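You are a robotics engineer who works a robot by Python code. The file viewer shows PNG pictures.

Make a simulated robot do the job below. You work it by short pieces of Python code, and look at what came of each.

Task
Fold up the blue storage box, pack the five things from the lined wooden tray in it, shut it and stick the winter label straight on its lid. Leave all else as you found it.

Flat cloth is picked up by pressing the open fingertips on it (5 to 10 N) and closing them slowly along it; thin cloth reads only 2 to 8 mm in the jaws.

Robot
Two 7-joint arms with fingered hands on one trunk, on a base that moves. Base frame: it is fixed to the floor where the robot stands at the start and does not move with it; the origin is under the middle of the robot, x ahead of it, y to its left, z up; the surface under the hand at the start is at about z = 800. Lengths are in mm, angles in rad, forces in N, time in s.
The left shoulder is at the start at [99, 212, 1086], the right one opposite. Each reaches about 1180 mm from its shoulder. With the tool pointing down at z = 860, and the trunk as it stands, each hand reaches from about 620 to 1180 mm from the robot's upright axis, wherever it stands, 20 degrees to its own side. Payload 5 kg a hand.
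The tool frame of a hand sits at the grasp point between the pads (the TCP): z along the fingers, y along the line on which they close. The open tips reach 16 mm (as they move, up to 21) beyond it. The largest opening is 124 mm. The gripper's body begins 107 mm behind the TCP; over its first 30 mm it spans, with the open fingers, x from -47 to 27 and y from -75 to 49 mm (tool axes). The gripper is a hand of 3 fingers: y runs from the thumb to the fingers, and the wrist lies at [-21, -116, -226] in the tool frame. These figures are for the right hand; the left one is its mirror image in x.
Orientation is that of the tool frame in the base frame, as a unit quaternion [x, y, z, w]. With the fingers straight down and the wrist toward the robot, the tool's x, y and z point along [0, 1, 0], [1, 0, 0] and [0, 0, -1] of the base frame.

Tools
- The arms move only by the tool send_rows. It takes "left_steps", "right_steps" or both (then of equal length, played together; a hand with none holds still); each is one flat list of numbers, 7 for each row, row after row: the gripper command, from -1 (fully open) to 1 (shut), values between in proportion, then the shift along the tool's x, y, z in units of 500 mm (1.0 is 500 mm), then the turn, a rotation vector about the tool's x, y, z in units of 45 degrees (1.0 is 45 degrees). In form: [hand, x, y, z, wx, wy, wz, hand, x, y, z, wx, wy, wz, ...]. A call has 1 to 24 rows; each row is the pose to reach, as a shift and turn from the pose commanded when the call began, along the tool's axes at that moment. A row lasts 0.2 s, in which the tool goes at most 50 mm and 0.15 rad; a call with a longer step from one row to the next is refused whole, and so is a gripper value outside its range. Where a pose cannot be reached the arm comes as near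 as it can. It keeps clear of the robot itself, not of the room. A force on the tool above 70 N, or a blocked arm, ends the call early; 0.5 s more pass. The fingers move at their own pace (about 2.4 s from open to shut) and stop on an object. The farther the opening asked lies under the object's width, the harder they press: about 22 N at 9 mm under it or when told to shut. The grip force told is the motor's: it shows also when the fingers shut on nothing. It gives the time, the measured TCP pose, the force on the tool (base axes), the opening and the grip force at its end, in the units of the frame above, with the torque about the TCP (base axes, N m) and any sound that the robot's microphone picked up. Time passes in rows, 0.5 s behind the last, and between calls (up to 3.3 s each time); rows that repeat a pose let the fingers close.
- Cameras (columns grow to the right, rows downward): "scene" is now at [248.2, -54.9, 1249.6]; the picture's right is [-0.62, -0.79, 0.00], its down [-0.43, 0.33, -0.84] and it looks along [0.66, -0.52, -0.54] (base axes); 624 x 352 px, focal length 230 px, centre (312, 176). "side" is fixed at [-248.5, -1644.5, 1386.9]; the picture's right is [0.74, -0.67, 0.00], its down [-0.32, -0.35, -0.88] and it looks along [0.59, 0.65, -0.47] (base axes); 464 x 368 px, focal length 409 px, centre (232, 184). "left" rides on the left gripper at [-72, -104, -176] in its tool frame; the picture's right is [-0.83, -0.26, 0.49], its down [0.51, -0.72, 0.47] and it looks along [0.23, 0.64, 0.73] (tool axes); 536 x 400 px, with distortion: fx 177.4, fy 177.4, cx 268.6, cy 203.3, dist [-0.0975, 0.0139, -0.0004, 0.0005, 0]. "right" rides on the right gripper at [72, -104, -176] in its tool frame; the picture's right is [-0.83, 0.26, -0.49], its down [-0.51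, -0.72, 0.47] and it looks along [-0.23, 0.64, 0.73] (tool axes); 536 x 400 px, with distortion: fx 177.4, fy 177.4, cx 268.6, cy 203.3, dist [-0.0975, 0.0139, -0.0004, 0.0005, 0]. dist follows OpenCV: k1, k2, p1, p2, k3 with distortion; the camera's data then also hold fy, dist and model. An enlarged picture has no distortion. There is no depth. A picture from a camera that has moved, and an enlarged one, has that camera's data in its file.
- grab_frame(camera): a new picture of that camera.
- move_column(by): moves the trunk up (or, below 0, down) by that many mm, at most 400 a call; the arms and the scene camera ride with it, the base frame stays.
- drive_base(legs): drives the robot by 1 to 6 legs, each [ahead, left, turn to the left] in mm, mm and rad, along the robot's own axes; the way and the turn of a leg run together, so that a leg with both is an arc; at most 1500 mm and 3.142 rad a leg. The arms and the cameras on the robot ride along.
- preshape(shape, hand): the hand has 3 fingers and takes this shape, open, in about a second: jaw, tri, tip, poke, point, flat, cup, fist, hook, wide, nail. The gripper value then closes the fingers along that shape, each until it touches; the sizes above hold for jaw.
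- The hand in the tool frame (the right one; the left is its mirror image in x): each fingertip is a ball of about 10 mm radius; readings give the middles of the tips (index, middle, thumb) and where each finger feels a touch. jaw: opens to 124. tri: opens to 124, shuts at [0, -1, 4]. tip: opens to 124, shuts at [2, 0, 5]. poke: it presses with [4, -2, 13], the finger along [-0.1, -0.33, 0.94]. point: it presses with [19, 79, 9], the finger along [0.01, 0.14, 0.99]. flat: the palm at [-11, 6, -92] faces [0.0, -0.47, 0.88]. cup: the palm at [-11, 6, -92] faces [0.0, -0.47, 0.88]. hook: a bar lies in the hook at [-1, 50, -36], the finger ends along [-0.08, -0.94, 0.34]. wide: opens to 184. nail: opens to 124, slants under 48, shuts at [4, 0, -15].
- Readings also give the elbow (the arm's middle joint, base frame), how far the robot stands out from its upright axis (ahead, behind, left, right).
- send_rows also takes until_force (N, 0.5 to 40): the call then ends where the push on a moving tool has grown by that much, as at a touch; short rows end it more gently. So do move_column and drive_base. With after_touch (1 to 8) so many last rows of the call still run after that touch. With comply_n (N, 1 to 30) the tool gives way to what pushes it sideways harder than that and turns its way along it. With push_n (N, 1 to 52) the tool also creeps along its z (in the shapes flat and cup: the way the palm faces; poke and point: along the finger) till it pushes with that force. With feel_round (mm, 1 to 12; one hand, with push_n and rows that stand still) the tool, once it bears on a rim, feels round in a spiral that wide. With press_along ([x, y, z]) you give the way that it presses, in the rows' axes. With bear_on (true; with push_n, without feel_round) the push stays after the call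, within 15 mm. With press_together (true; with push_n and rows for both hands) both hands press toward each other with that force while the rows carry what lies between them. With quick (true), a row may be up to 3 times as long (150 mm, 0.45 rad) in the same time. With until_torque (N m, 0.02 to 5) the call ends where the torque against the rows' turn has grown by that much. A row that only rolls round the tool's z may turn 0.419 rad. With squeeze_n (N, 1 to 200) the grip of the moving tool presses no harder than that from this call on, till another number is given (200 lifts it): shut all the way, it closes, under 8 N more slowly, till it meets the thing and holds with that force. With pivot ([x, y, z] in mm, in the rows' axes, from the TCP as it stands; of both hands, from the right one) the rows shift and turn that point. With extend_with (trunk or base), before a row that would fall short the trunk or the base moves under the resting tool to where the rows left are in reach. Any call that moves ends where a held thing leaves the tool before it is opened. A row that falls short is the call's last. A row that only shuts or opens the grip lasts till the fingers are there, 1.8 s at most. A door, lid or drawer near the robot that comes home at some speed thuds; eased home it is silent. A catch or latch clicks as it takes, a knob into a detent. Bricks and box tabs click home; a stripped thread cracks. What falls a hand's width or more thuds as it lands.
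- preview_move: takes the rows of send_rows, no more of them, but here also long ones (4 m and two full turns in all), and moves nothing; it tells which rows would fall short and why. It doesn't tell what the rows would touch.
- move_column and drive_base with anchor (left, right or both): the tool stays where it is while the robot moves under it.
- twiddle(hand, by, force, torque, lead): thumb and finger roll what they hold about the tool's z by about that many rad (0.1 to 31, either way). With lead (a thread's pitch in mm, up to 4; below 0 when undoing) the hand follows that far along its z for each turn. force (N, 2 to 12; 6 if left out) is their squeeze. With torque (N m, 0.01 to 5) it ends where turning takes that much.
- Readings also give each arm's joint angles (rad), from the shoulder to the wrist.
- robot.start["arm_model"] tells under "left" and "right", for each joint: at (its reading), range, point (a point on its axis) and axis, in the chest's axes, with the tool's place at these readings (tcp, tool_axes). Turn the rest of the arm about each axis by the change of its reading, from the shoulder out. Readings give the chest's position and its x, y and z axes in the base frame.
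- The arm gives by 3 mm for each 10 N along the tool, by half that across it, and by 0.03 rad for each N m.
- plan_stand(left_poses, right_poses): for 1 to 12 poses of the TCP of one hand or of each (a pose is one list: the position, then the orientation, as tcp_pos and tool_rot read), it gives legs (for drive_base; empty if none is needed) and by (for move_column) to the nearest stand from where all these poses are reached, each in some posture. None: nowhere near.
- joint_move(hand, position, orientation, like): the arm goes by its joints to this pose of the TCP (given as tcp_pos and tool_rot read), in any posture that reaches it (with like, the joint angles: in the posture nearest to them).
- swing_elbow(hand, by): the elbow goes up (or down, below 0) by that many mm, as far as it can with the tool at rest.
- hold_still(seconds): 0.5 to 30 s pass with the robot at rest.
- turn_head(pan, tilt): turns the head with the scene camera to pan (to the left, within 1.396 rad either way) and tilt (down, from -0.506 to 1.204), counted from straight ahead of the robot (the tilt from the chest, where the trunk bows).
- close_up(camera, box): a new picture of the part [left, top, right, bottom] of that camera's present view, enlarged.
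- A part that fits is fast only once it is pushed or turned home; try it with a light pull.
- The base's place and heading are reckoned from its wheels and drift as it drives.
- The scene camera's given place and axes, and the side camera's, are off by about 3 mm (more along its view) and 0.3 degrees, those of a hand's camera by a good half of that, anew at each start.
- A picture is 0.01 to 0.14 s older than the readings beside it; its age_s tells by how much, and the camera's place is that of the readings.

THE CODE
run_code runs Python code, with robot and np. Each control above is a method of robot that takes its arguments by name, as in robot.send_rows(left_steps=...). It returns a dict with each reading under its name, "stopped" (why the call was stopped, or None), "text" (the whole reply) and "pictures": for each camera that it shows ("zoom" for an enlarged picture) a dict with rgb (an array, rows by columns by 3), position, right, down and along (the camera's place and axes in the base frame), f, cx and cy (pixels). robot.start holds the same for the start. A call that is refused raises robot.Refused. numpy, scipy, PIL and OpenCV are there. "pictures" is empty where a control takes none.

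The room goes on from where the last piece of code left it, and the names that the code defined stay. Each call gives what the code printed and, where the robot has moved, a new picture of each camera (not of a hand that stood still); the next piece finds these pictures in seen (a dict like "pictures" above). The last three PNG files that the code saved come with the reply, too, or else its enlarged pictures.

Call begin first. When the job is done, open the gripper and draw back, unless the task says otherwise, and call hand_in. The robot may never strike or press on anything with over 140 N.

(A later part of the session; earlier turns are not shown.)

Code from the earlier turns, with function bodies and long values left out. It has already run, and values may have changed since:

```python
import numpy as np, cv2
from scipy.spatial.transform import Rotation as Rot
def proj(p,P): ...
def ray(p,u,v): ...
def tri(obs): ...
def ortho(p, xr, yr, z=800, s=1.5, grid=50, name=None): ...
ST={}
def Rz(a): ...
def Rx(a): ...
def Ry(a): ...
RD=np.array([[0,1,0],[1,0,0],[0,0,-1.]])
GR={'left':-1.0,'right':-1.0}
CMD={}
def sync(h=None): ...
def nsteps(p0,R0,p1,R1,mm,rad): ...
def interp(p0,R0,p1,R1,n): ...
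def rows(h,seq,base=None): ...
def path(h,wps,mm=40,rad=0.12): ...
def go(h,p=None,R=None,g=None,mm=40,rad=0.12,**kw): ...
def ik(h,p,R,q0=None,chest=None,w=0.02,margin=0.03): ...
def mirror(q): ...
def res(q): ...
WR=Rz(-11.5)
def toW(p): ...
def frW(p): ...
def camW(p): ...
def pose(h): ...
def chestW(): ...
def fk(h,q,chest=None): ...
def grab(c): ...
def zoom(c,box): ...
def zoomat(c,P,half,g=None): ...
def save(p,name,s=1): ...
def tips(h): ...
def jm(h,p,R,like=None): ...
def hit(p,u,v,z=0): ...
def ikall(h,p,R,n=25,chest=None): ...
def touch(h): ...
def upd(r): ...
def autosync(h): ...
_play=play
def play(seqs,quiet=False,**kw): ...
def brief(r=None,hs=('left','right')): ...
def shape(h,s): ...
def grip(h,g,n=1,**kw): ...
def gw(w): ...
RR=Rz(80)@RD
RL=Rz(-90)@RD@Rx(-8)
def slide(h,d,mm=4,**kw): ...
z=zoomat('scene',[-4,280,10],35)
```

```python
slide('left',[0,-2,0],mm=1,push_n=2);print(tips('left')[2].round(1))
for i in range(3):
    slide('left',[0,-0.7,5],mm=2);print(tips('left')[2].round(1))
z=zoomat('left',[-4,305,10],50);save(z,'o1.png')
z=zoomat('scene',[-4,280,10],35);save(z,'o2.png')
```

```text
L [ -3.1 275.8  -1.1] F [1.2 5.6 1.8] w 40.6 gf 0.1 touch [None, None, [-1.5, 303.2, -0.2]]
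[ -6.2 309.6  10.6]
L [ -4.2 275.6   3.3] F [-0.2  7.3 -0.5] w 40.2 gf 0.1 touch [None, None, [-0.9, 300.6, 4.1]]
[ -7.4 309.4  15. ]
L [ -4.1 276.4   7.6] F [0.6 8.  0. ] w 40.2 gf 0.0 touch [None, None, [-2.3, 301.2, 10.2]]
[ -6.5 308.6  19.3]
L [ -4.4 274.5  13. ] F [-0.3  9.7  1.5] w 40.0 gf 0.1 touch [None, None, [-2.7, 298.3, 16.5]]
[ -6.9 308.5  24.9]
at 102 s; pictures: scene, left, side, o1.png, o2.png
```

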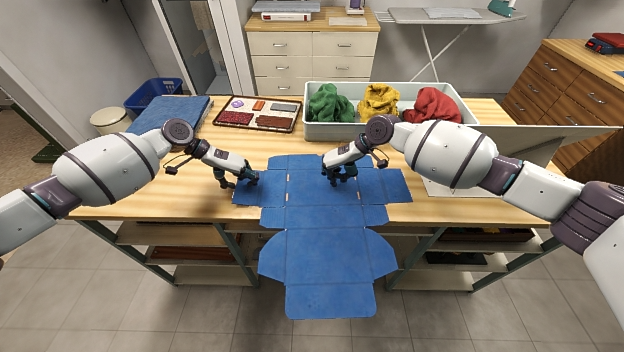

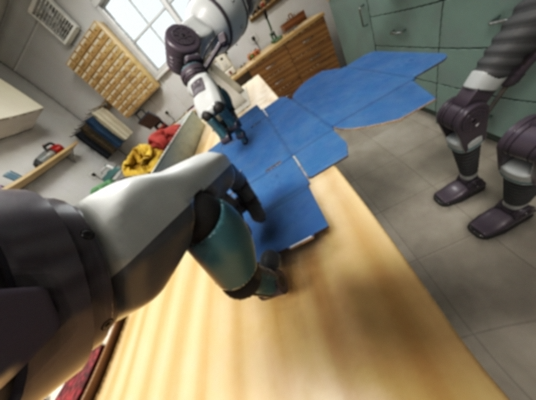

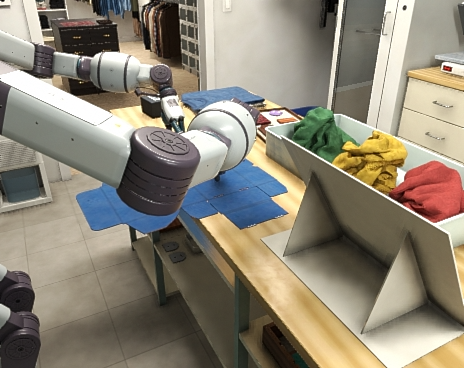

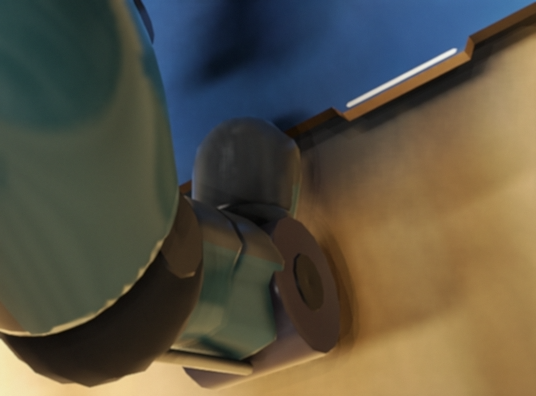

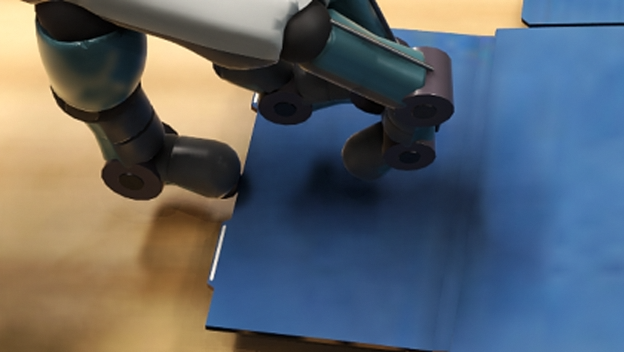

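```python
def arc(h,c,axis,deg,step=3,rot=1.0,dr=0,start=None):
    p,R=start or CMD[h]; c=np.array(c,float);axis=np.array(axis,float);axis=axis/np.linalg.norm(axis)
    n=max(1,int(np.ceil(abs(deg)/step)));seq=[]
    for t in np.arange(1,n+1)/n:
        Q=Rot.from_rotvec(axis*np.radians(deg*t)).as_matrix()
        Q2=Rot.from_rotvec(axis*np.radians(deg*t*rot)).as_matrix()
        d=Q@(p-c); rad=d-axis*(d@axis)
        seq.append((c+d+rad/np.linalg.norm(rad)*dr*t,Q2@R))
    return seq
def FW(h): return WR.T@np.array(ST.get(h+'_mean force',ST[h+'_ft_force']))
_upd2=upd
def upd(r):
    for k in ('left_mean force','right_mean force'): ST.pop(k,None)
    return _upd2(r)
for i in range(3):
    s=arc('left',[0,128,2],[1,0,0],10,dr=0.7)
    play({'left':s+[s[-1]]*3});print(FW('left').round(2),FW('right').round(1))
z=zoomat('scene',[-4,180,40],70);save(z,'o2.png')
```

```text
L [ -3.3 270.4  40.1] F [0.7 1.8 0.2] w 39.0 gf 0.0 touch [None, None, [-2.4, 291.0, 46.5]]
[0.87 3.96 0.89] [-2.9 -4.2 14.4]
L [ -2.6 261.9  61.9] F [-0.2  0.5  0.2] w 39.9 gf 0.0 touch None
[ 0.07 -0.04 -0.02] [-2.5 -3.5 14.4]
L [ -5.9 249.9  85.7] F [-0.4  0.   0.8] w 39.9 gf 0.0 touch None
[-0.13  0.05  0.09] [-2.3 -3.  14.3]
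at 107 s; pictures: scene, left, side, o2.png
```

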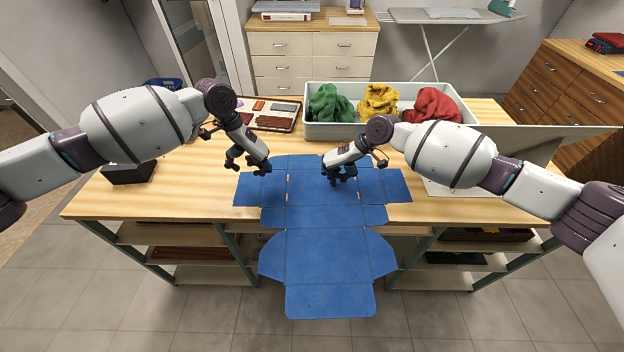

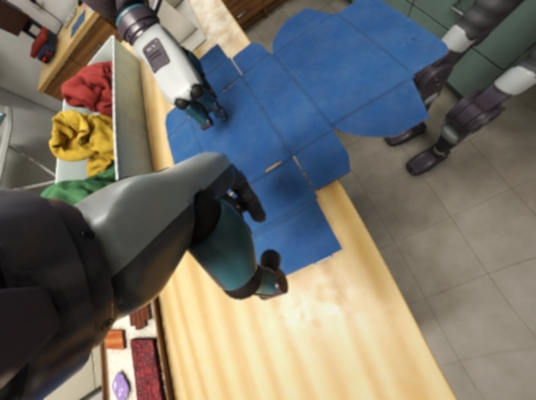

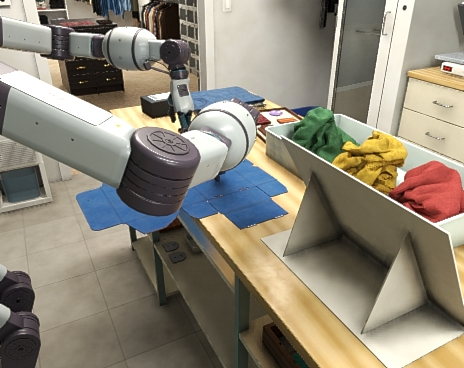

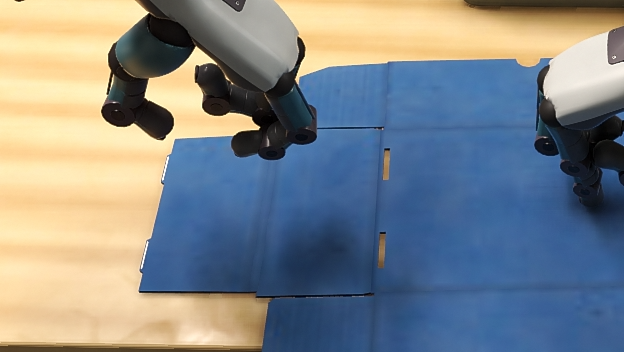

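```python
def at(P,R,pt): return np.array(P,float)-R@np.array(pt,float)
RL=Rz(-90)@RD@Rx(-28)
go('left',[-60,260,100],RL,g=gw(45))
th=np.array(ST['left_fingertips'][2]);print(ST['left_fingertips'])
z=zoomat('scene',[-50,120,0],80);ortho(z,(-220,180),(-50,340),z=3,s=2.2,name='o1.png')
```

```text
L [-58.1 260.4 100.5] F [ 0.1  0.  -0.2] w 45.6 gf 0.1 touch None
[[-4.1, 32.7, -14.3], [13.0, -4.8, -55.6], [-3.5, -32.5, -16.3]]
at 109 s; pictures: scene, left, side, o1.png
```

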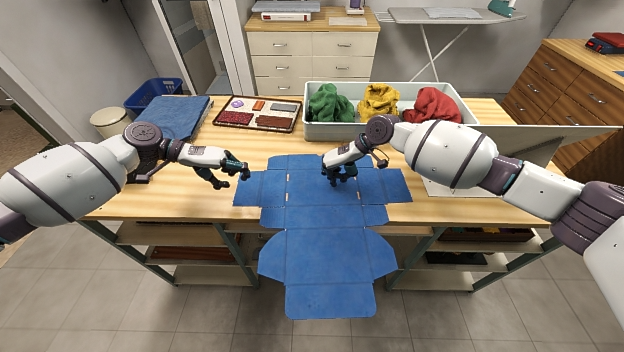

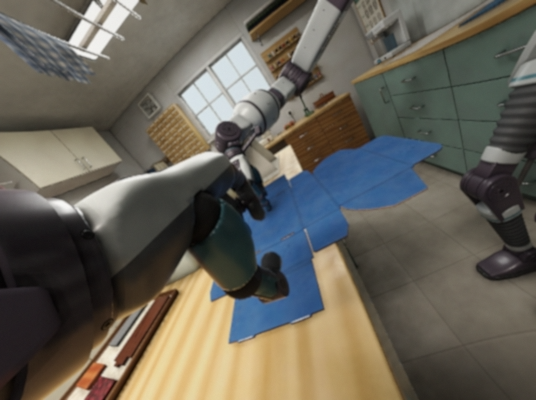

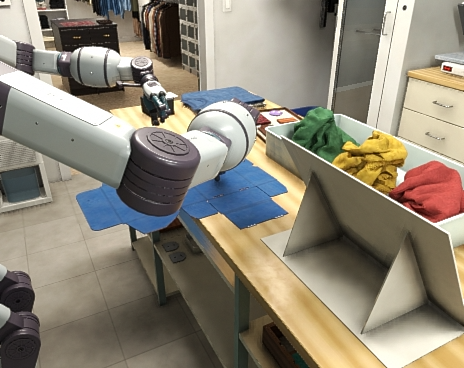

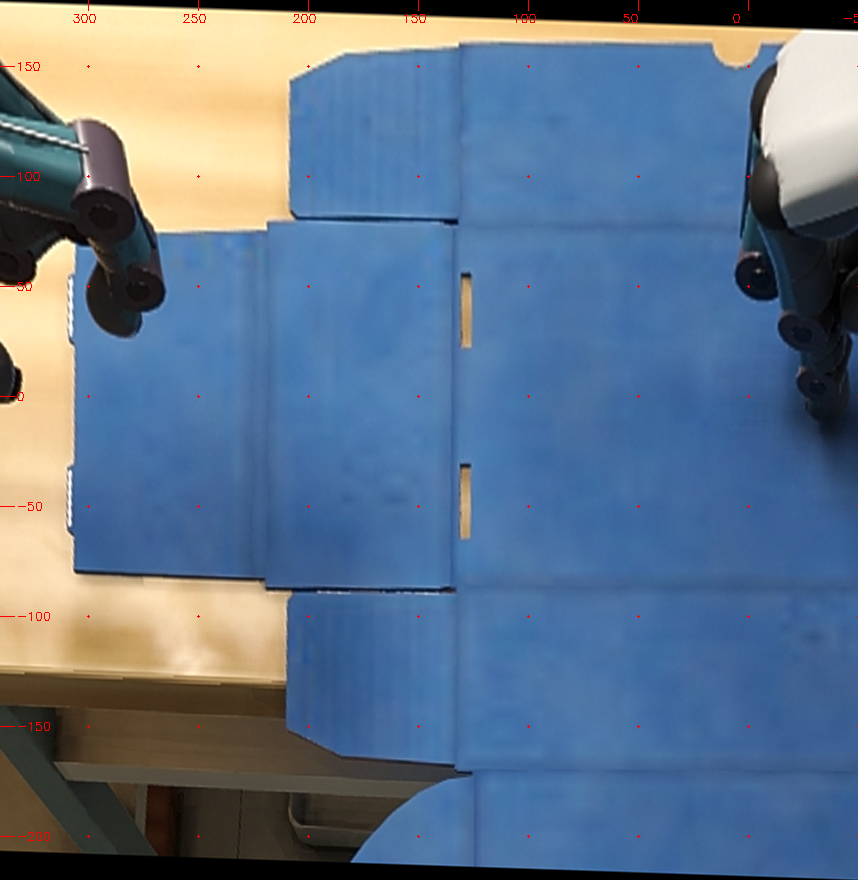

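```python
play({'left':path('left',[(at([-153,245,40],RL,th),RL)])})
play({'left':path('left',[(at([-153,240,-13],RL,th),RL),(at([-152,190,-13],RL,th),RL)],mm=8)},until_force=4)
print(tips('left').round(1))
def flap_pt(hinge_y,sgn,ang,r,off,x,z0=1.5):
    a=np.radians(ang); return np.array([x,hinge_y+sgn*(r*np.cos(a)+off*np.sin(a)),z0+r*np.sin(a)-off*np.cos(a)])
wp=[(at(flap_pt(131,1,a,59,12.5,-152 if a<30 else -152+(a-30)),RL,th),RL) for a in range(0,50,5)]
play({'left':path('left',wp,mm=6)+[wp[-1]]*4});print(FW('left').round(2))
z=zoomat('scene',[-120,170,30],50);save(z,'o1.png')
```

```text
L [-150.8  207.8   40.6] F [-0.2 -0.2 -1. ] w 45.6 gf 0.2 touch None
L [-148.9  152.8  -11.3] F [ 0.   0.  -0.3] w 45.6 gf 0.0 touch None
[[-152.8  130.7   16.8]
 [-135.5  183.2   35.4]
 [-152.4  189.1  -12.2]]
L [-134.8  143.9   35.5] F [-0.5  0.2 -0.5] w 44.7 gf 0.0 touch [None, None, [-137.6, 174.5, 41.3]]
[-0.6   0.81 -0.88]
at 118 s; pictures: scene, left, side, o1.png
```

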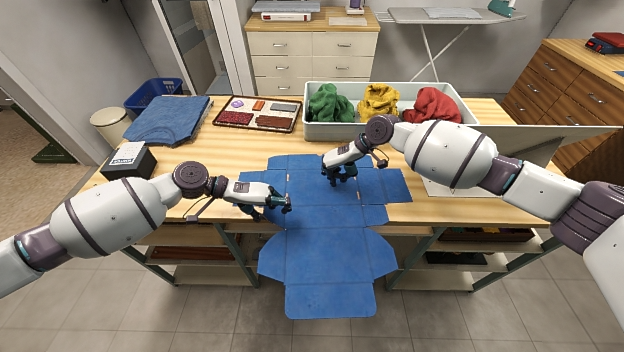

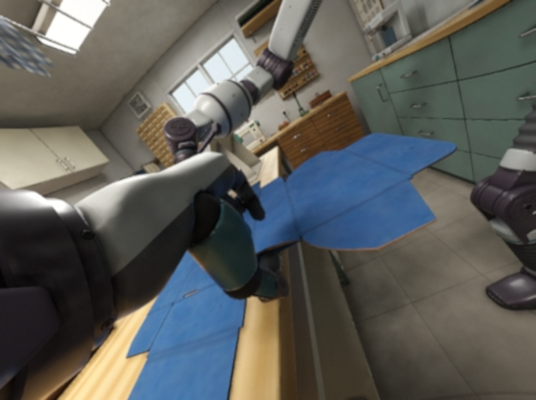

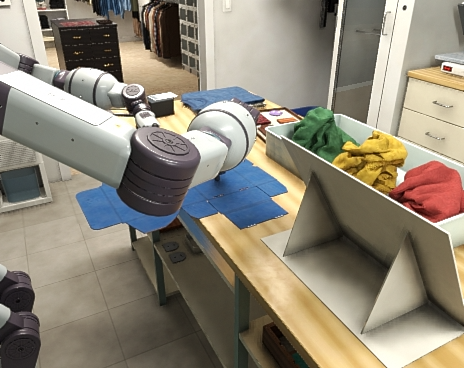

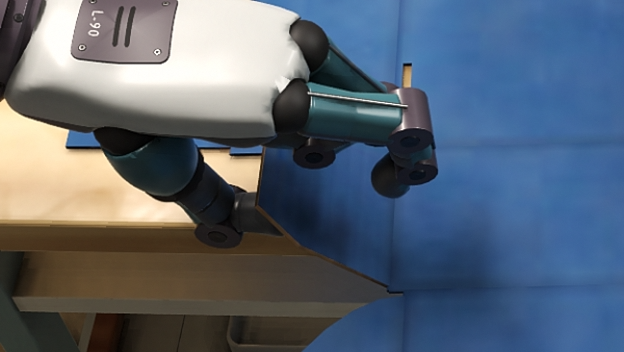

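```python
for a0,a1 in[(50,70),(70,95)]:
    wp=[(at(flap_pt(131,1,a,59,12.5,-130),RL,th),RL) for a in range(a0,a1,5)]
    play({'left':path('left',wp,mm=6)+[wp[-1]]*5});print(FW('left').round(2))
for a in (80,70,60,50,40,30):
    wp=[(at(flap_pt(131,1,a,59,12.5,-130),RL,th),RL)]
    play({'left':path('left',wp,mm=6)+[wp[-1]]*5});print(a,FW('left').round(2))
z=zoomat('scene',[-120,170,30],50);save(z,'o1.png')
```

```text
L [-126.2  127.8   50.6] F [ 0.3  1.5 -1.2] w 45.9 gf 0.0 touch [None, None, [-128.0, 156.6, 54.6]]
[-0.09  0.81 -0.5 ]
L [-127.2  105.9   62.1] F [-0.5  0.6 -0.4] w 45.4 gf 0.0 touch [None, None, [-125.0, 130.6, 56.1]]
[ 0.2   0.77 -0.3 ]
L [-126.7  116.9   58.4] F [-0.4  0.2 -0.6] w 44.9 gf 0.1 touch [None, None, [-128.0, 142.9, 56.1]]
80 [-0.35  0.47  0.26]
L [-127.8  124.7   53. ] F [ 0.8 -0.3  0.2] w 44.9 gf 0.0 touch [None, None, [-131.2, 151.8, 56.5]]
70 [ 0.05  0.57 -0.16]
L [-127.4  133.9   48.5] F [-0.2  0.2  0.5] w 44.9 gf 0.0 touch None
60 [0.29 0.11 0.05]
L [-126.4  142.5   38.1] F [-0.2  0.7 -0.2] w 44.9 gf 0.1 touch None
50 [ 0.02  0.14 -0.05]
L [-125.8  148.1   29.2] F [-0.  -0.3  0.3] w 44.9 gf 0.1 touch None
40 [0.17 0.23 0.14]
L [-125.9  151.2   20.6] F [ 0.  -0.1 -0.5] w 44.9 gf 0.1 touch None
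30 [ 0.38 -0.07  0.05]
at 133 s; pictures: scene, left, side, o1.png
```

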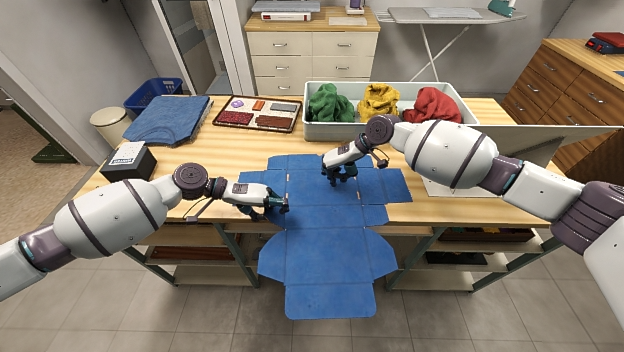

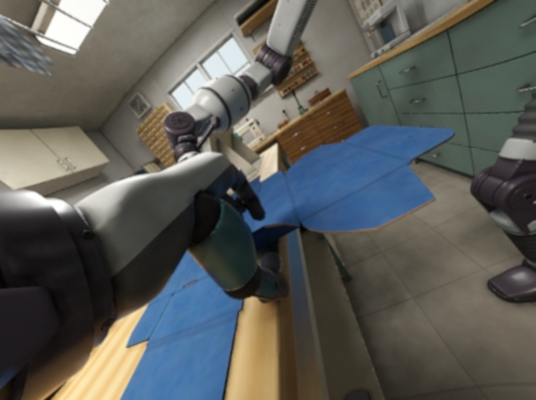

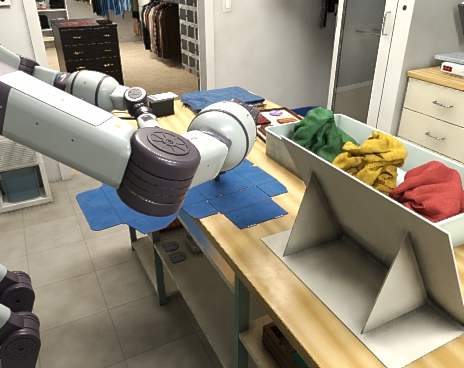

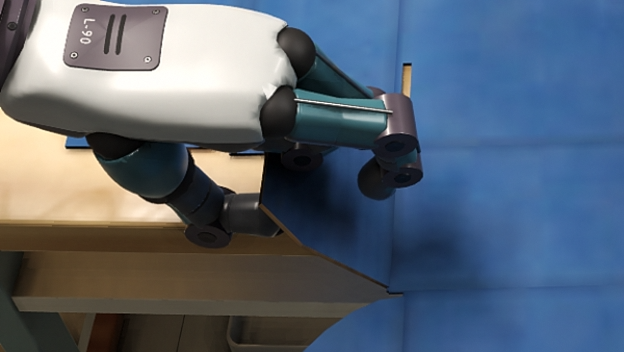

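```python
play({'left':path('left',[(at([-130,250,25],RL,th),RL),([-100,300,150],RL)],mm=20)})
def T_(R=np.eye(3),t=(0,0,0)):
    T=np.eye(4);T[:3,:3]=R;T[:3,3]=t;return T
BX=dict(x=-4.7,y=5.7,yaw=-0.2,z=1.8,F=0,B=0,FL=0,FR=0,BL=0,BR=0,L=0,L1=0,L2=0,R=0,R1=0,R2=0,lid=0,DL=0,DR=0,tuck=0)
def child(T,org,dirdeg,ang):
    # panel frame: x outward from hinge, y along hinge, z = inner face normal
    return T@T_(Rz(dirdeg),(org[0],org[1],0))@T_(Ry(-ang))
LID=157
def frames(b):
    F={};F['base']=T0=T_(Rz(b['yaw']),(b['x'],b['y'],b['z']))
    F['F']=child(T0,(82.5,0),0,b['F']);F['B']=child(T0,(-82.5,0),180,b['B'])
    F['FL']=child(F['F'],(0,125.5),90,b['FL']);F['FR']=child(F['F'],(0,-125.5),-90,b['FR'])
    F['BL']=child(F['B'],(0,-125.5),-90,b['BL']);F['BR']=child(F['B'],(0,125.5),90,b['BR'])
    for k,s in(('L',1),('R',-1)):
        F[k]=child(T0,(0,127.5*s),90*s,b[k]);F[k+'1']=child(F[k],(85,0),0,b[k+'1']);F[k+'2']=child(F[k+'1'],(7,0),0,b[k+'2'])
    F['lid']=child(F['B'],(84,0),0,b['lid']);F['tuck']=child(F['lid'],(LID,0),0,b['tuck'])
    F['DL']=child(F['lid'],(0,-118.3),-90,b['DL']);F['DR']=child(F['lid'],(0,118.3),90,b['DR'])
    return F
def rect(l,w): return [(0,-w),(l,-w),(l,w),(0,w)]
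ear=[(0,3),(78,3),(78,66),(53,78),(0,81)]
dust=[(0,2),(14,4),(30,12),(50,33),(73,70),(73,128),(0,153)]
POLY={'base':[(-82.5,-127.5),(82.5,-127.5),(82.5,127.5),(-82.5,127.5)],'F':rect(83,125.5),'B':rect(84,125.5),
 'FL':[(a,-b_) for a,b_ in ear],'FR':ear,'BL':ear,'BR':[(a,-b_) for a,b_ in ear],
 'L':rect(85,83.5),'R':rect(85,83.5),'L1':rect(7,78.5),'R1':rect(7,78.5),'L2':[(0,-78.5),(80,-76.5),(80,76.5),(0,78.5)],'R2':[(0,-78.5),(80,-76.5),(80,76.5),(0,78.5)],
 'lid':rect(LID,118.3),'tuck':[(0,-115),(55,-115),(70,-108),(77,-93),(77,93),(70,108),(55,115),(0,115)],'DL':dust,'DR':[(a,-b_) for a,b_ in dust]}
def PP(k,pt,b=None):
    T=frames(b or BX)[k]; pt=list(pt)+[0]*(3-len(pt)); return (T@np.r_[pt,1])[:3]
def overlay(p,name=None,b=None,s=1.6,keys=None):
    F=frames(b or BX); im=cv2.resize(p['rgb'],None,fx=s,fy=s,interpolation=cv2.INTER_CUBIC)
    for k,poly in POLY.items():
        if keys and k not in keys: continue
        q=np.array(poly,float);q=np.vstack([q[i]+(q[(i+1)%len(q)]-q[i])*t for i in range(len(q)) for t in np.linspace(0,1,6)])
        P=np.c_[q,np.zeros(len(q)),np.ones(len(q))]@F[k].T
        if ((P[:,:3]-p['position'])@p['along']).min()<10: continue
        uv=(proj(p,P[:,:3])+0.5)*s-0.5
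        cv2.polylines(im,[np.round(uv*16).astype(np.int32)],True,(255,60,60),1,cv2.LINE_AA,4)
    if name: save(im,name)
    return im
BX['BL']=50
z=zoomat('scene',[-210,0,0],115);overlay(z,'o1.png')
z=zoomat('scene',[-120,170,30],40);overlay(z,'o2.png')
```

```text
L [-101.7  300.8  148.9] F [0.3 0.1 0. ] w 44.6 gf 0.0 touch None
at 136 s; pictures: scene, left, side, o1.png, o2.png
```

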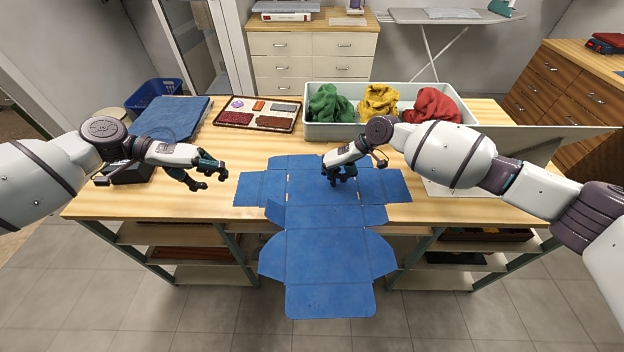

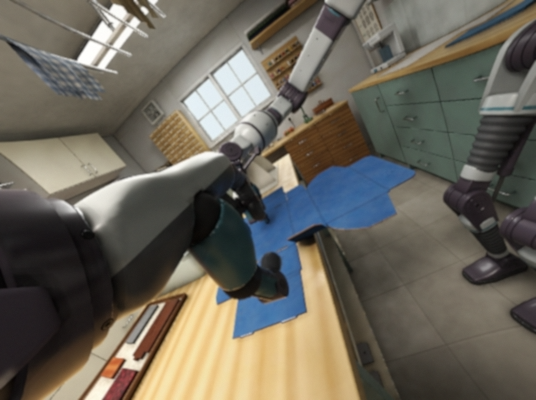

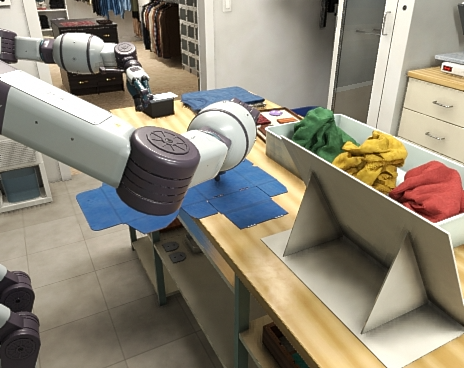

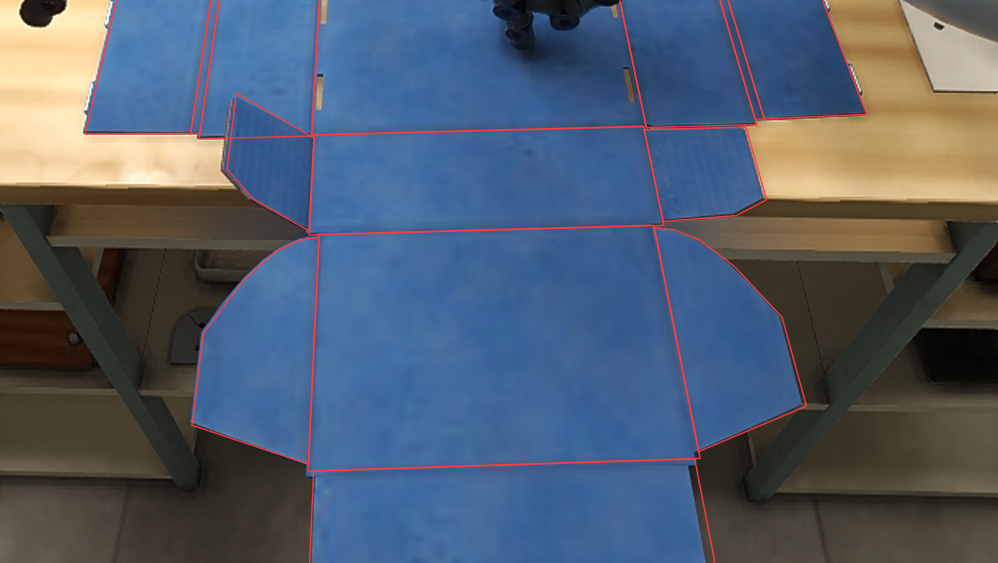

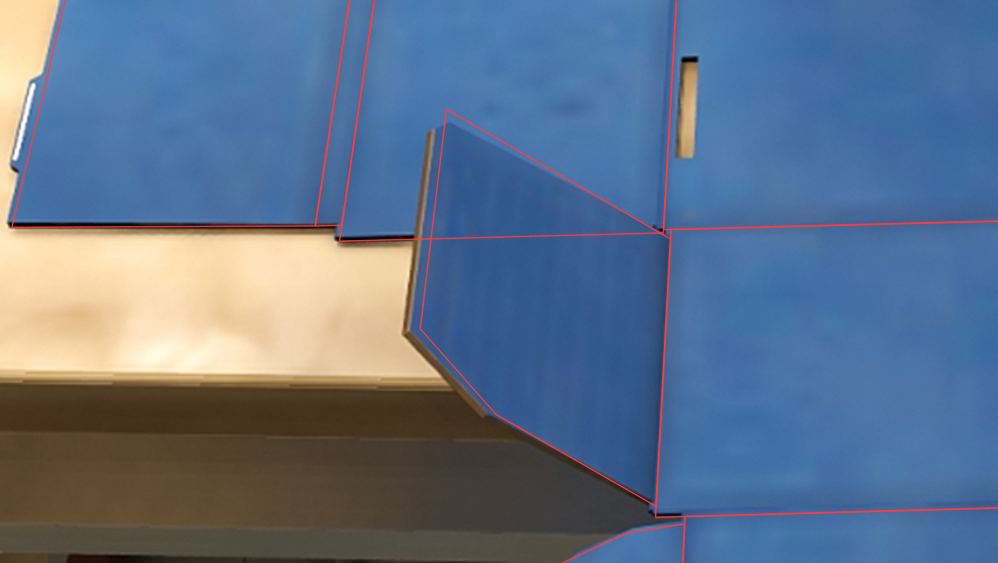

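```python
def earwp(a,tilt,r=59,off=12.5,x=-128):
    R=Rz(-90)@RD@Rx(tilt); return (at(flap_pt(131,1,a,r,off,x),R,th),R)
play({'left':path('left',[(at([-130,230,40],RL,th),RL),earwp(35,-28)],mm=20)})
wp=[earwp(a,-28+max(0,a-90)*0.3) for a in range(40,136,5)]
play({'left':path('left',wp,mm=7)+[wp[-1]]*5});print(FW('left').round(2),tips('left').round(1))
BX['BL']=135
z=zoomat('scene',[-120,120,30],40);overlay(z,'o1.png')
p,R=CMD['left']
play({'left':path('left',[(p+[0,0,70],None),([-100,260,170],RL)],mm=20)})
BX['BL']=85
z=zoomat('scene',[-120,150,30],40);overlay(z,'o2.png')
upd(robot.hold_still(seconds=20))
z=zoomat('scene',[-120,150,30],40);overlay(z,'o3.png')
```

```text
L [-121.9  149.5   26.4] F [-0.2 -0.4  0.1] w 44.6 gf 0.1 touch None
L [-124.7   63.2   44.2] F [0.2 1.4 0.6] w 44.3 gf 0.2 touch [None, None, [-122.5, 89.1, 43.0]]
[-0.24  0.71  0.49] [[-129.    35.5   66.4]
 [-112.6   81.4   97.8]
 [-127.8   99.3   52.7]]
L [-101.1  260.5  170.3] F [-0.6 -0.4 -0.2] w 44.5 gf 0.0 touch None
at 167 s; pictures: scene, left, side, o1.png, o2.png, o3.png
```

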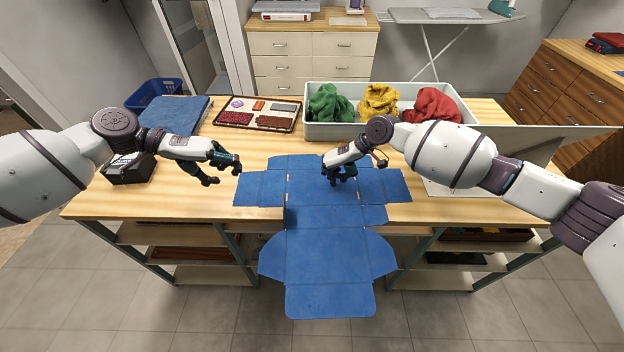

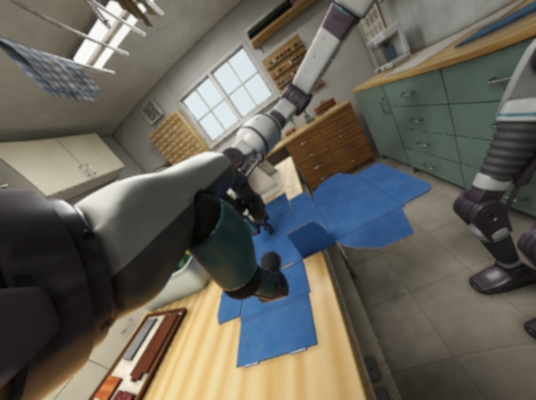

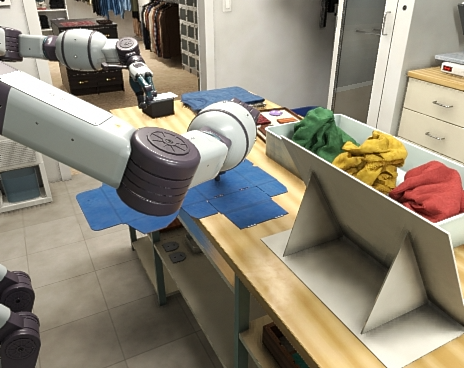

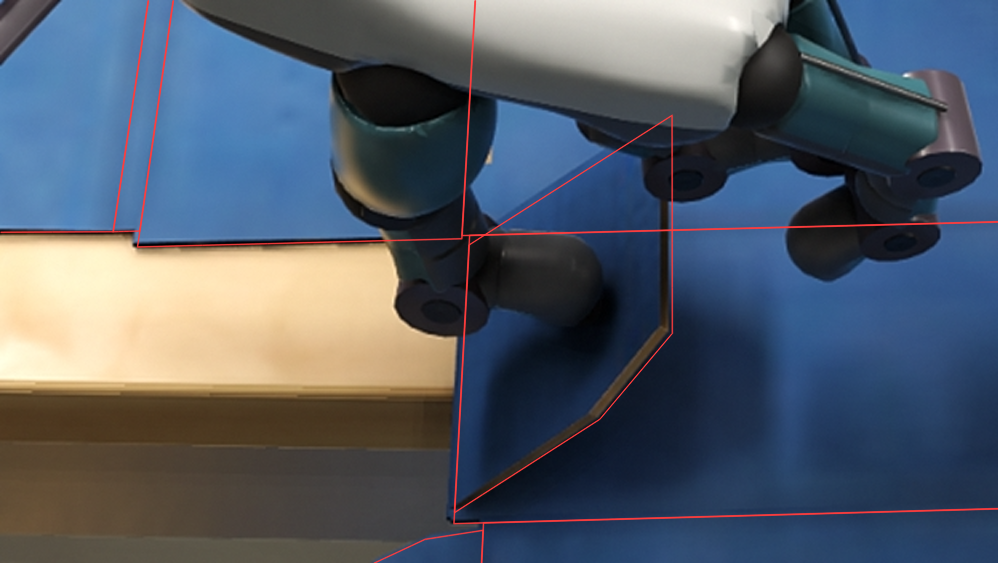

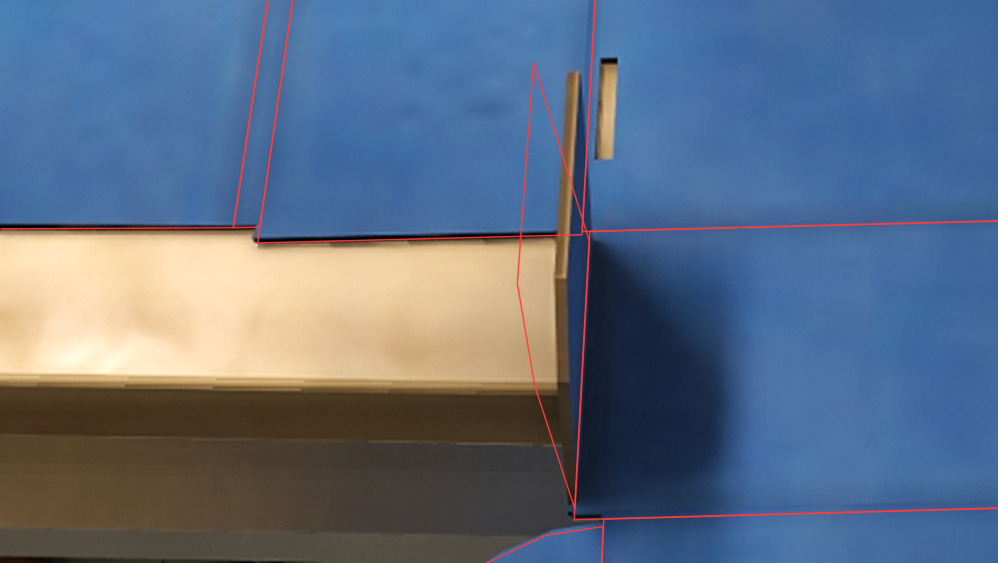

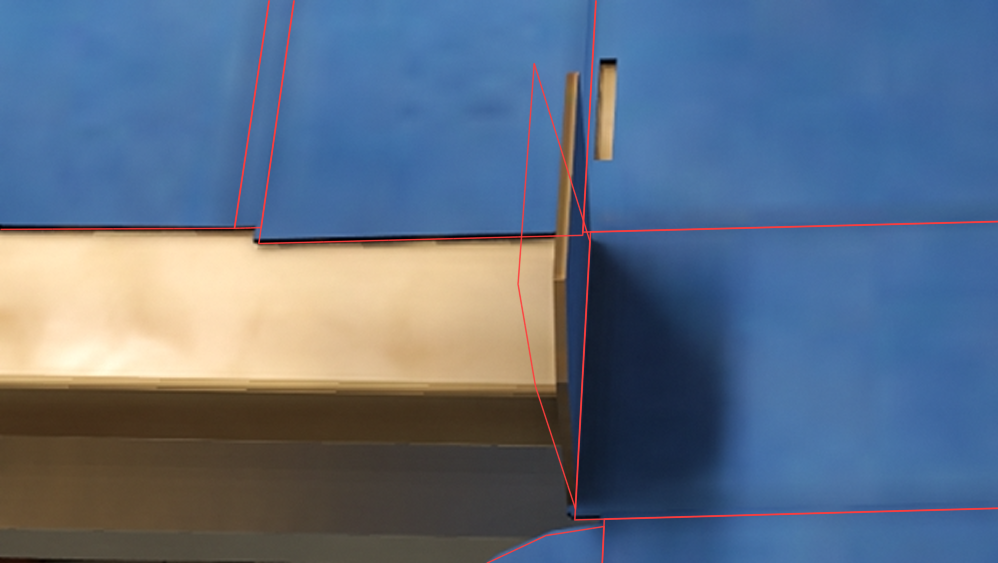

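```python
BX['BL']=92
sync('right');slide('right',[0,0,25],mm=10);sync('right')
shape('left','jaw')
RL=Rz(-90)@RD
play({'right':path('right',[([0,-130,220],None)]),'left':path('left',[([-128,130,140],RL,gw(50))]*1)+[(np.array([-128,130,140.]),RL,gw(50))]*2})
go('left',[-128,130,42],mm=15)
grip('left',1.0,2,squeeze_n=15);print(ST['left_fingertips'])
slide('left',[3,60,0],mm=10)
z=zoomat('scene',[-100,60,0],130);overlay(z,'o1.png',dict(BX,x=BX['x']+3,y=BX['y']+60))
```

```text
R [  0.8 -44.3  37.3] F [ 0.5 -0.3 -0.1] w 0.0 gf 0.0 touch None
R [  -1.1 -128.   217.6] F [ 0.7  0.2 -0.1] w 0.0 gf 0.1 touch None
L [-127.4  129.5  140. ] F [-0.9  0.2  0.9] w 50.0 gf 0.0 touch None
L [-130.5  130.2   40.9] F [ 0.3  0.3 -0.1] w 50.1 gf 0.0 touch None
L [-130.3  130.1   40.6] F [-0.1  0.4  0.1] w 0.0 gf 15.4 touch [[-139.3, 130.4, 36.0], [-114.3, 130.6, 35.9], [-130.7, 132.9, 37.5]]
[[-9.1, 6.5, 5.7], [15.8, 8.2, 5.5], [-0.1, -10.5, 3.0]]
L [-126.4  191.1   41.2] F [ 0.   0.4 -1.3] w 0.0 gf 15.3 touch [[-134.1, 191.7, 36.4], [-111.6, 191.1, 36.8], [-125.9, 194.1, 37.6]]
at 178 s; pictures: scene, right, left, side, o1.png
```

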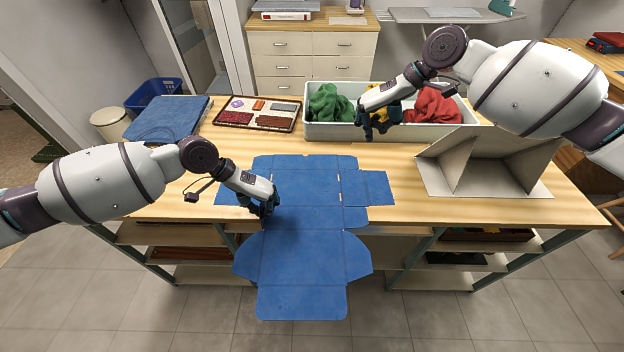

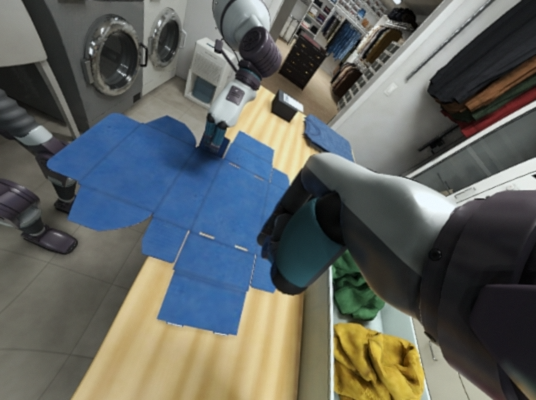

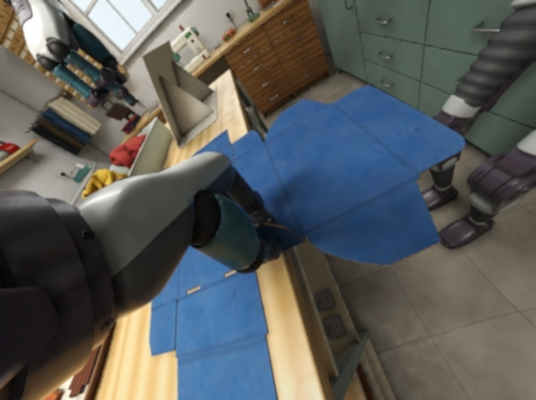

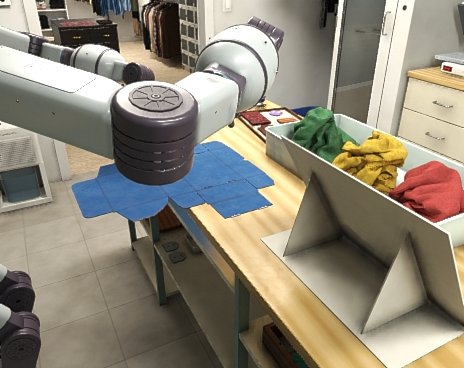

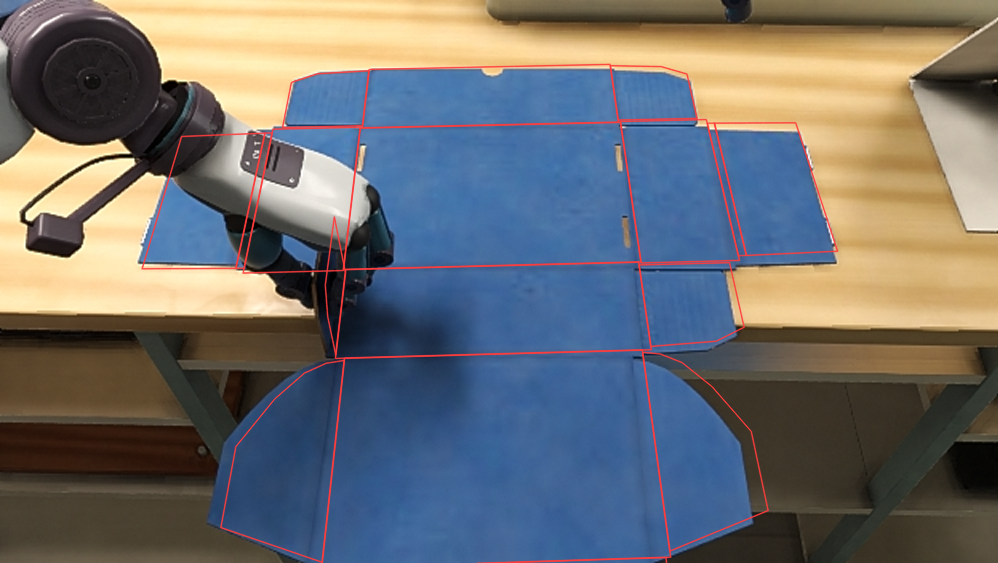

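```python
p,R=CMD['left']
go('left',p+[8,70,0],mm=10)
BX.update(x=BX['x']+9,y=BX['y']+131,yaw=-1.8)
z=zoomat('scene',[-50,130,0],130);overlay(z,'o1.png')
P_flat=CMD['left']
s=arc('left',[-130,260,0],[0.05,1,0],-9,step=1)
play({'left':s+[s[-1]]*3});print(FW('left'),ST['left_torque'])
z=zoomat('scene',[-50,130,0],130);overlay(z,'o2.png')
z=zoomat('side',[0,130,0],90);overlay(z,'o3.png')
```

```text
L [-118.   260.2   41.7] F [-0.1 -0.2 -0.3] w 0.0 gf 15.3 touch [[-126.5, 259.8, 36.7], [-101.4, 260.0, 37.1], [-118.1, 263.6, 39.2]]
L [-124.1  260.6   42.4] F [ 0.7  0.1 -0.4] w 0.0 gf 15.3 touch [[-131.0, 260.3, 35.6], [-107.9, 260.9, 40.3], [-123.3, 263.8, 39.6]]
[-0.39778177 -0.10133935 -0.15      ] [0.0, 0.07, -0.01]
at 182 s; pictures: scene, left, side, o1.png, o2.png, o3.png
```

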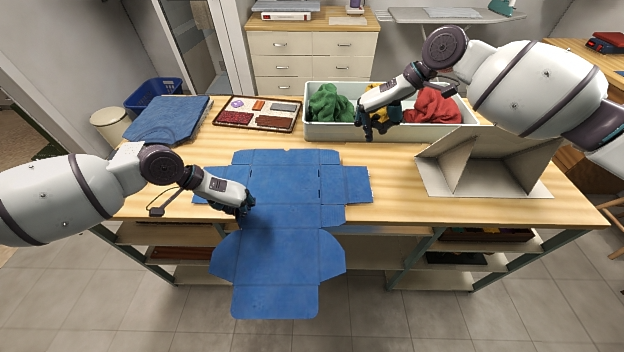

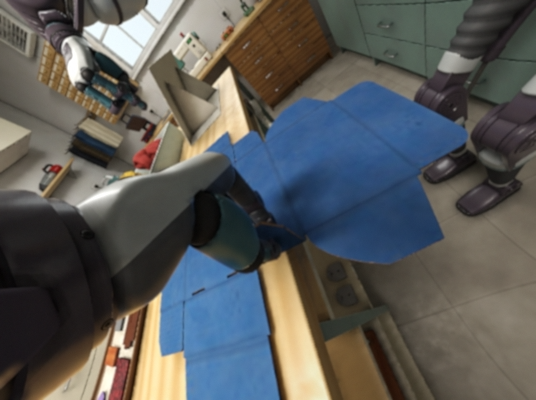

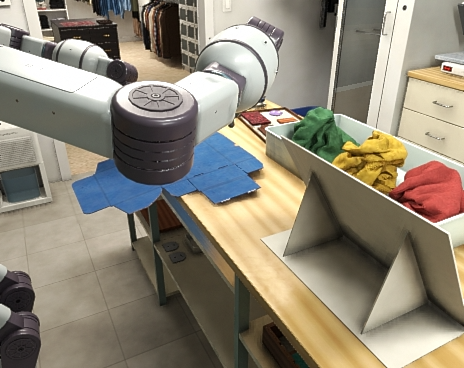

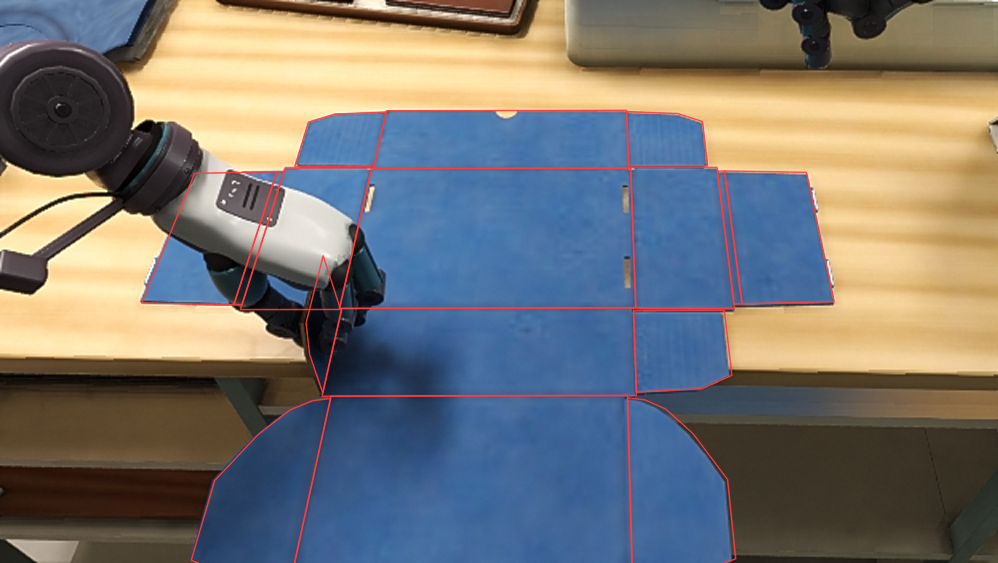

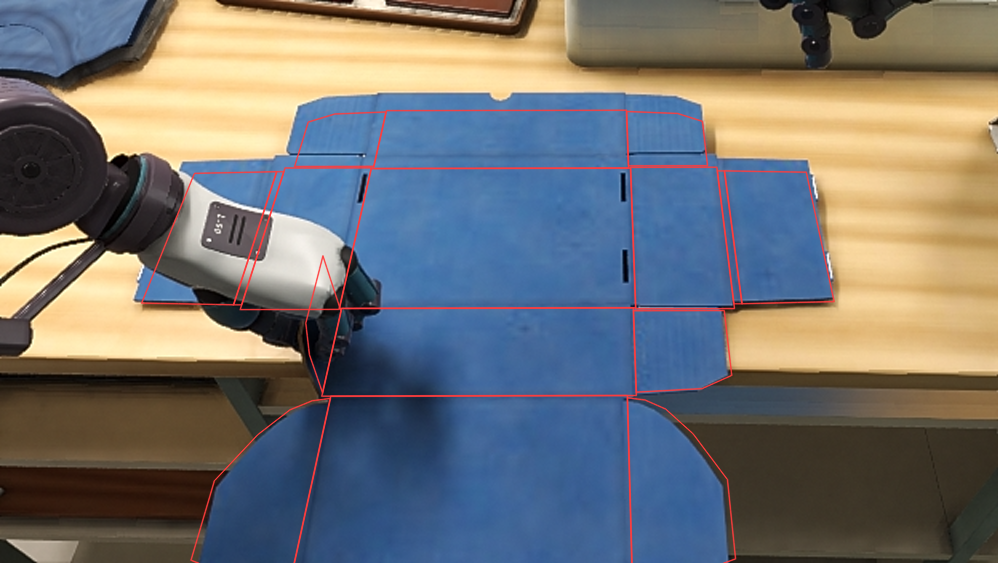

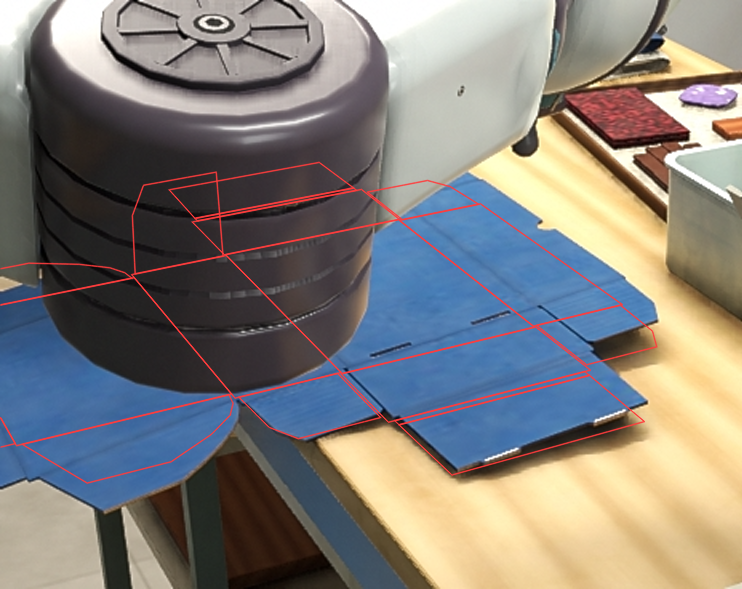

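```python
shape('right','nail')
RR=Rz(0)@RD@Rx(30)
print(RR.round(2))
ix=np.array([4.1,32.7,-14.3])
for P in([200,100,90],[200,100,14],[150,100,14],[30,100,70]):
    q,ep,er=ik('right',at(P,RR,ix),RR);print(q.round(2),round(ep,1),fk('right',q)[2][3].round())
play({'right':path('right',[([120,40,200],Rz(20)@RD@Rx(20),gw(45)),(at([200,105,80],RR,ix),RR,gw(45))])})
ix=np.array(ST['right_fingertips'][0]);print(ix,tips('right').round(1))
go('right',at([198,105,13],RR,ix),mm=6,until_force=3);print(tips('right').round(1))
z=zoomat('side',[150,100,30],45);save(z,'o3.png')
```

```text
[[ 0.    0.87 -0.5 ]
 [ 1.    0.    0.  ]
 [ 0.   -0.5  -0.87]]
[ 1.77  0.1  -1.46  0.83  1.28 -1.4   0.7 ] 0.1 [-185. -177.  387.]
[ 1.69  0.06 -1.47  0.72  1.24 -1.32  0.65] 0.3 [-194. -156.  349.]
[ 1.66  0.18 -1.47  1.01  1.2  -1.36  0.82] 0.1 [-202. -215.  338.]
[ 1.67  0.37 -1.46  1.53  1.18 -1.5   1.11] 0.0 [-222. -304.  346.]
R [166.  101.3  85.4] F [-0.2  0.7  0.8] w 44.3 gf 0.0 touch None
[  2.1  32.3 -14.8] [[201.4 103.6  81.8]
 [191.4  88.  136.4]
 [146.2 103.9 117.9]]
R [162.9 102.6  16.4] F [-0.4 -0.3  1.8] w 44.3 gf 0.1 touch [[216.9, 104.4, 0.5], None, None]
[[198.3 104.9  13.1]
 [187.9  89.3  67.6]
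 [142.8 105.2  48.8]]
at 190 s; pictures: scene, right, side, o3.png
```

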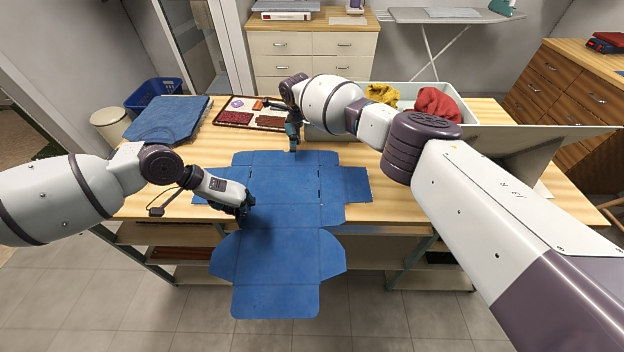

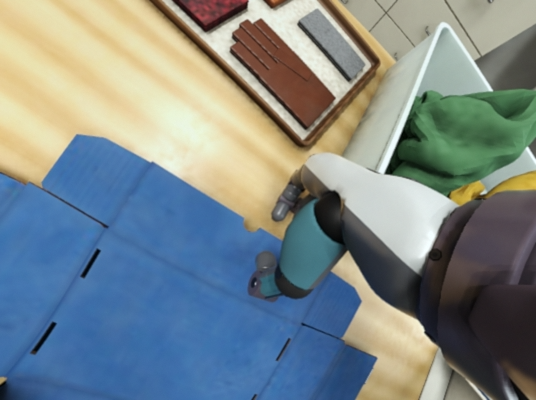

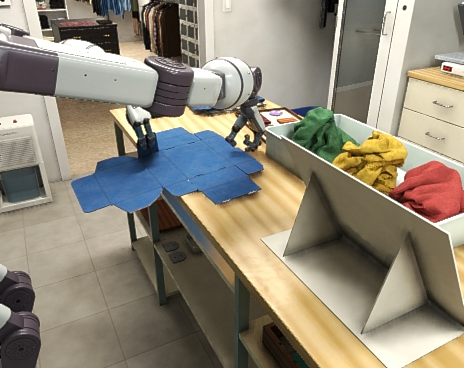

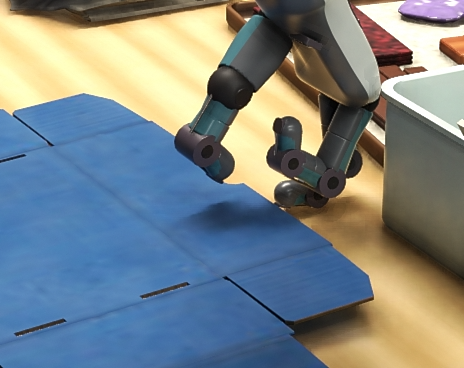

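```python
sync('right')
play({'right':path('right',[(at([198,105,15],RR,ix),RR),(at([154,105,15],RR,ix),RR)],mm=6)},until_force=3)
go('left',*P_flat,rad=0.03)
grip('left',gw(45),2)
slide('left',[0,0,110],mm=20)
shape('left','poke')
RL=Rz(-90)@RD
play({'left':path('left',[([-15,205,130],RL),([-15,205,45],RL)],mm=25)})
go('left',[-15,205,12],mm=3,until_force=6)
play({'left':[CMD['left']]*8},push_n=18,bear_on=True)
z=zoomat('scene',[30,130,0],110);overlay(z,'o1.png',dict(BX,F=20))
```

```text
STOPPED: stopped in row 9 (right hand): the force on the tool changed by as much as was asked; the commanded pose now lies on the row's line, as far along as the tool got
R [126.5 101.7  16.5] F [ 0.9 -0.7  0.6] w 45.0 gf 0.1 touch [[161.6, 104.4, 20.8], [165.3, 85.4, 24.0], None]
L [-121.1  260.2   40.9] F [-2.6  2.   0.2] w 0.0 gf 14.9 touch [[-128.9, 261.4, 38.0], [-105.0, 259.7, 37.7], [-121.2, 263.1, 37.3]]
L [-117.5  260.2   42.1] F [-0.2  0.5  0. ] w 46.6 gf 0.1 touch None
L [-117.8  261.6  151.8] F [ 1.2 -0.4 -0.9] w 46.7 gf 0.1 touch None
L [-15.2 205.9  44.9] F [-0.2 -1.3 -0.3] w 0.0 gf 0.0 touch None
STOPPED: stopped in row 10 (left hand): the force on the tool changed by as much as was asked; the commanded pose now lies on the row's line, as far along as the tool got
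L [-17.2 204.   20.3] F [-0.1 -0.4  3.3] w 0.0 gf 0.0 touch [[-25.5, 199.3, 4.7], None, None]
L [-16.5 206.1  18.4] F [-0.3 -3.8 18.5] w 0.0 gf 0.0 touch [[-24.7, 199.7, 3.1], None, None]
at 206 s; pictures: scene, right, left, side, o1.png
```

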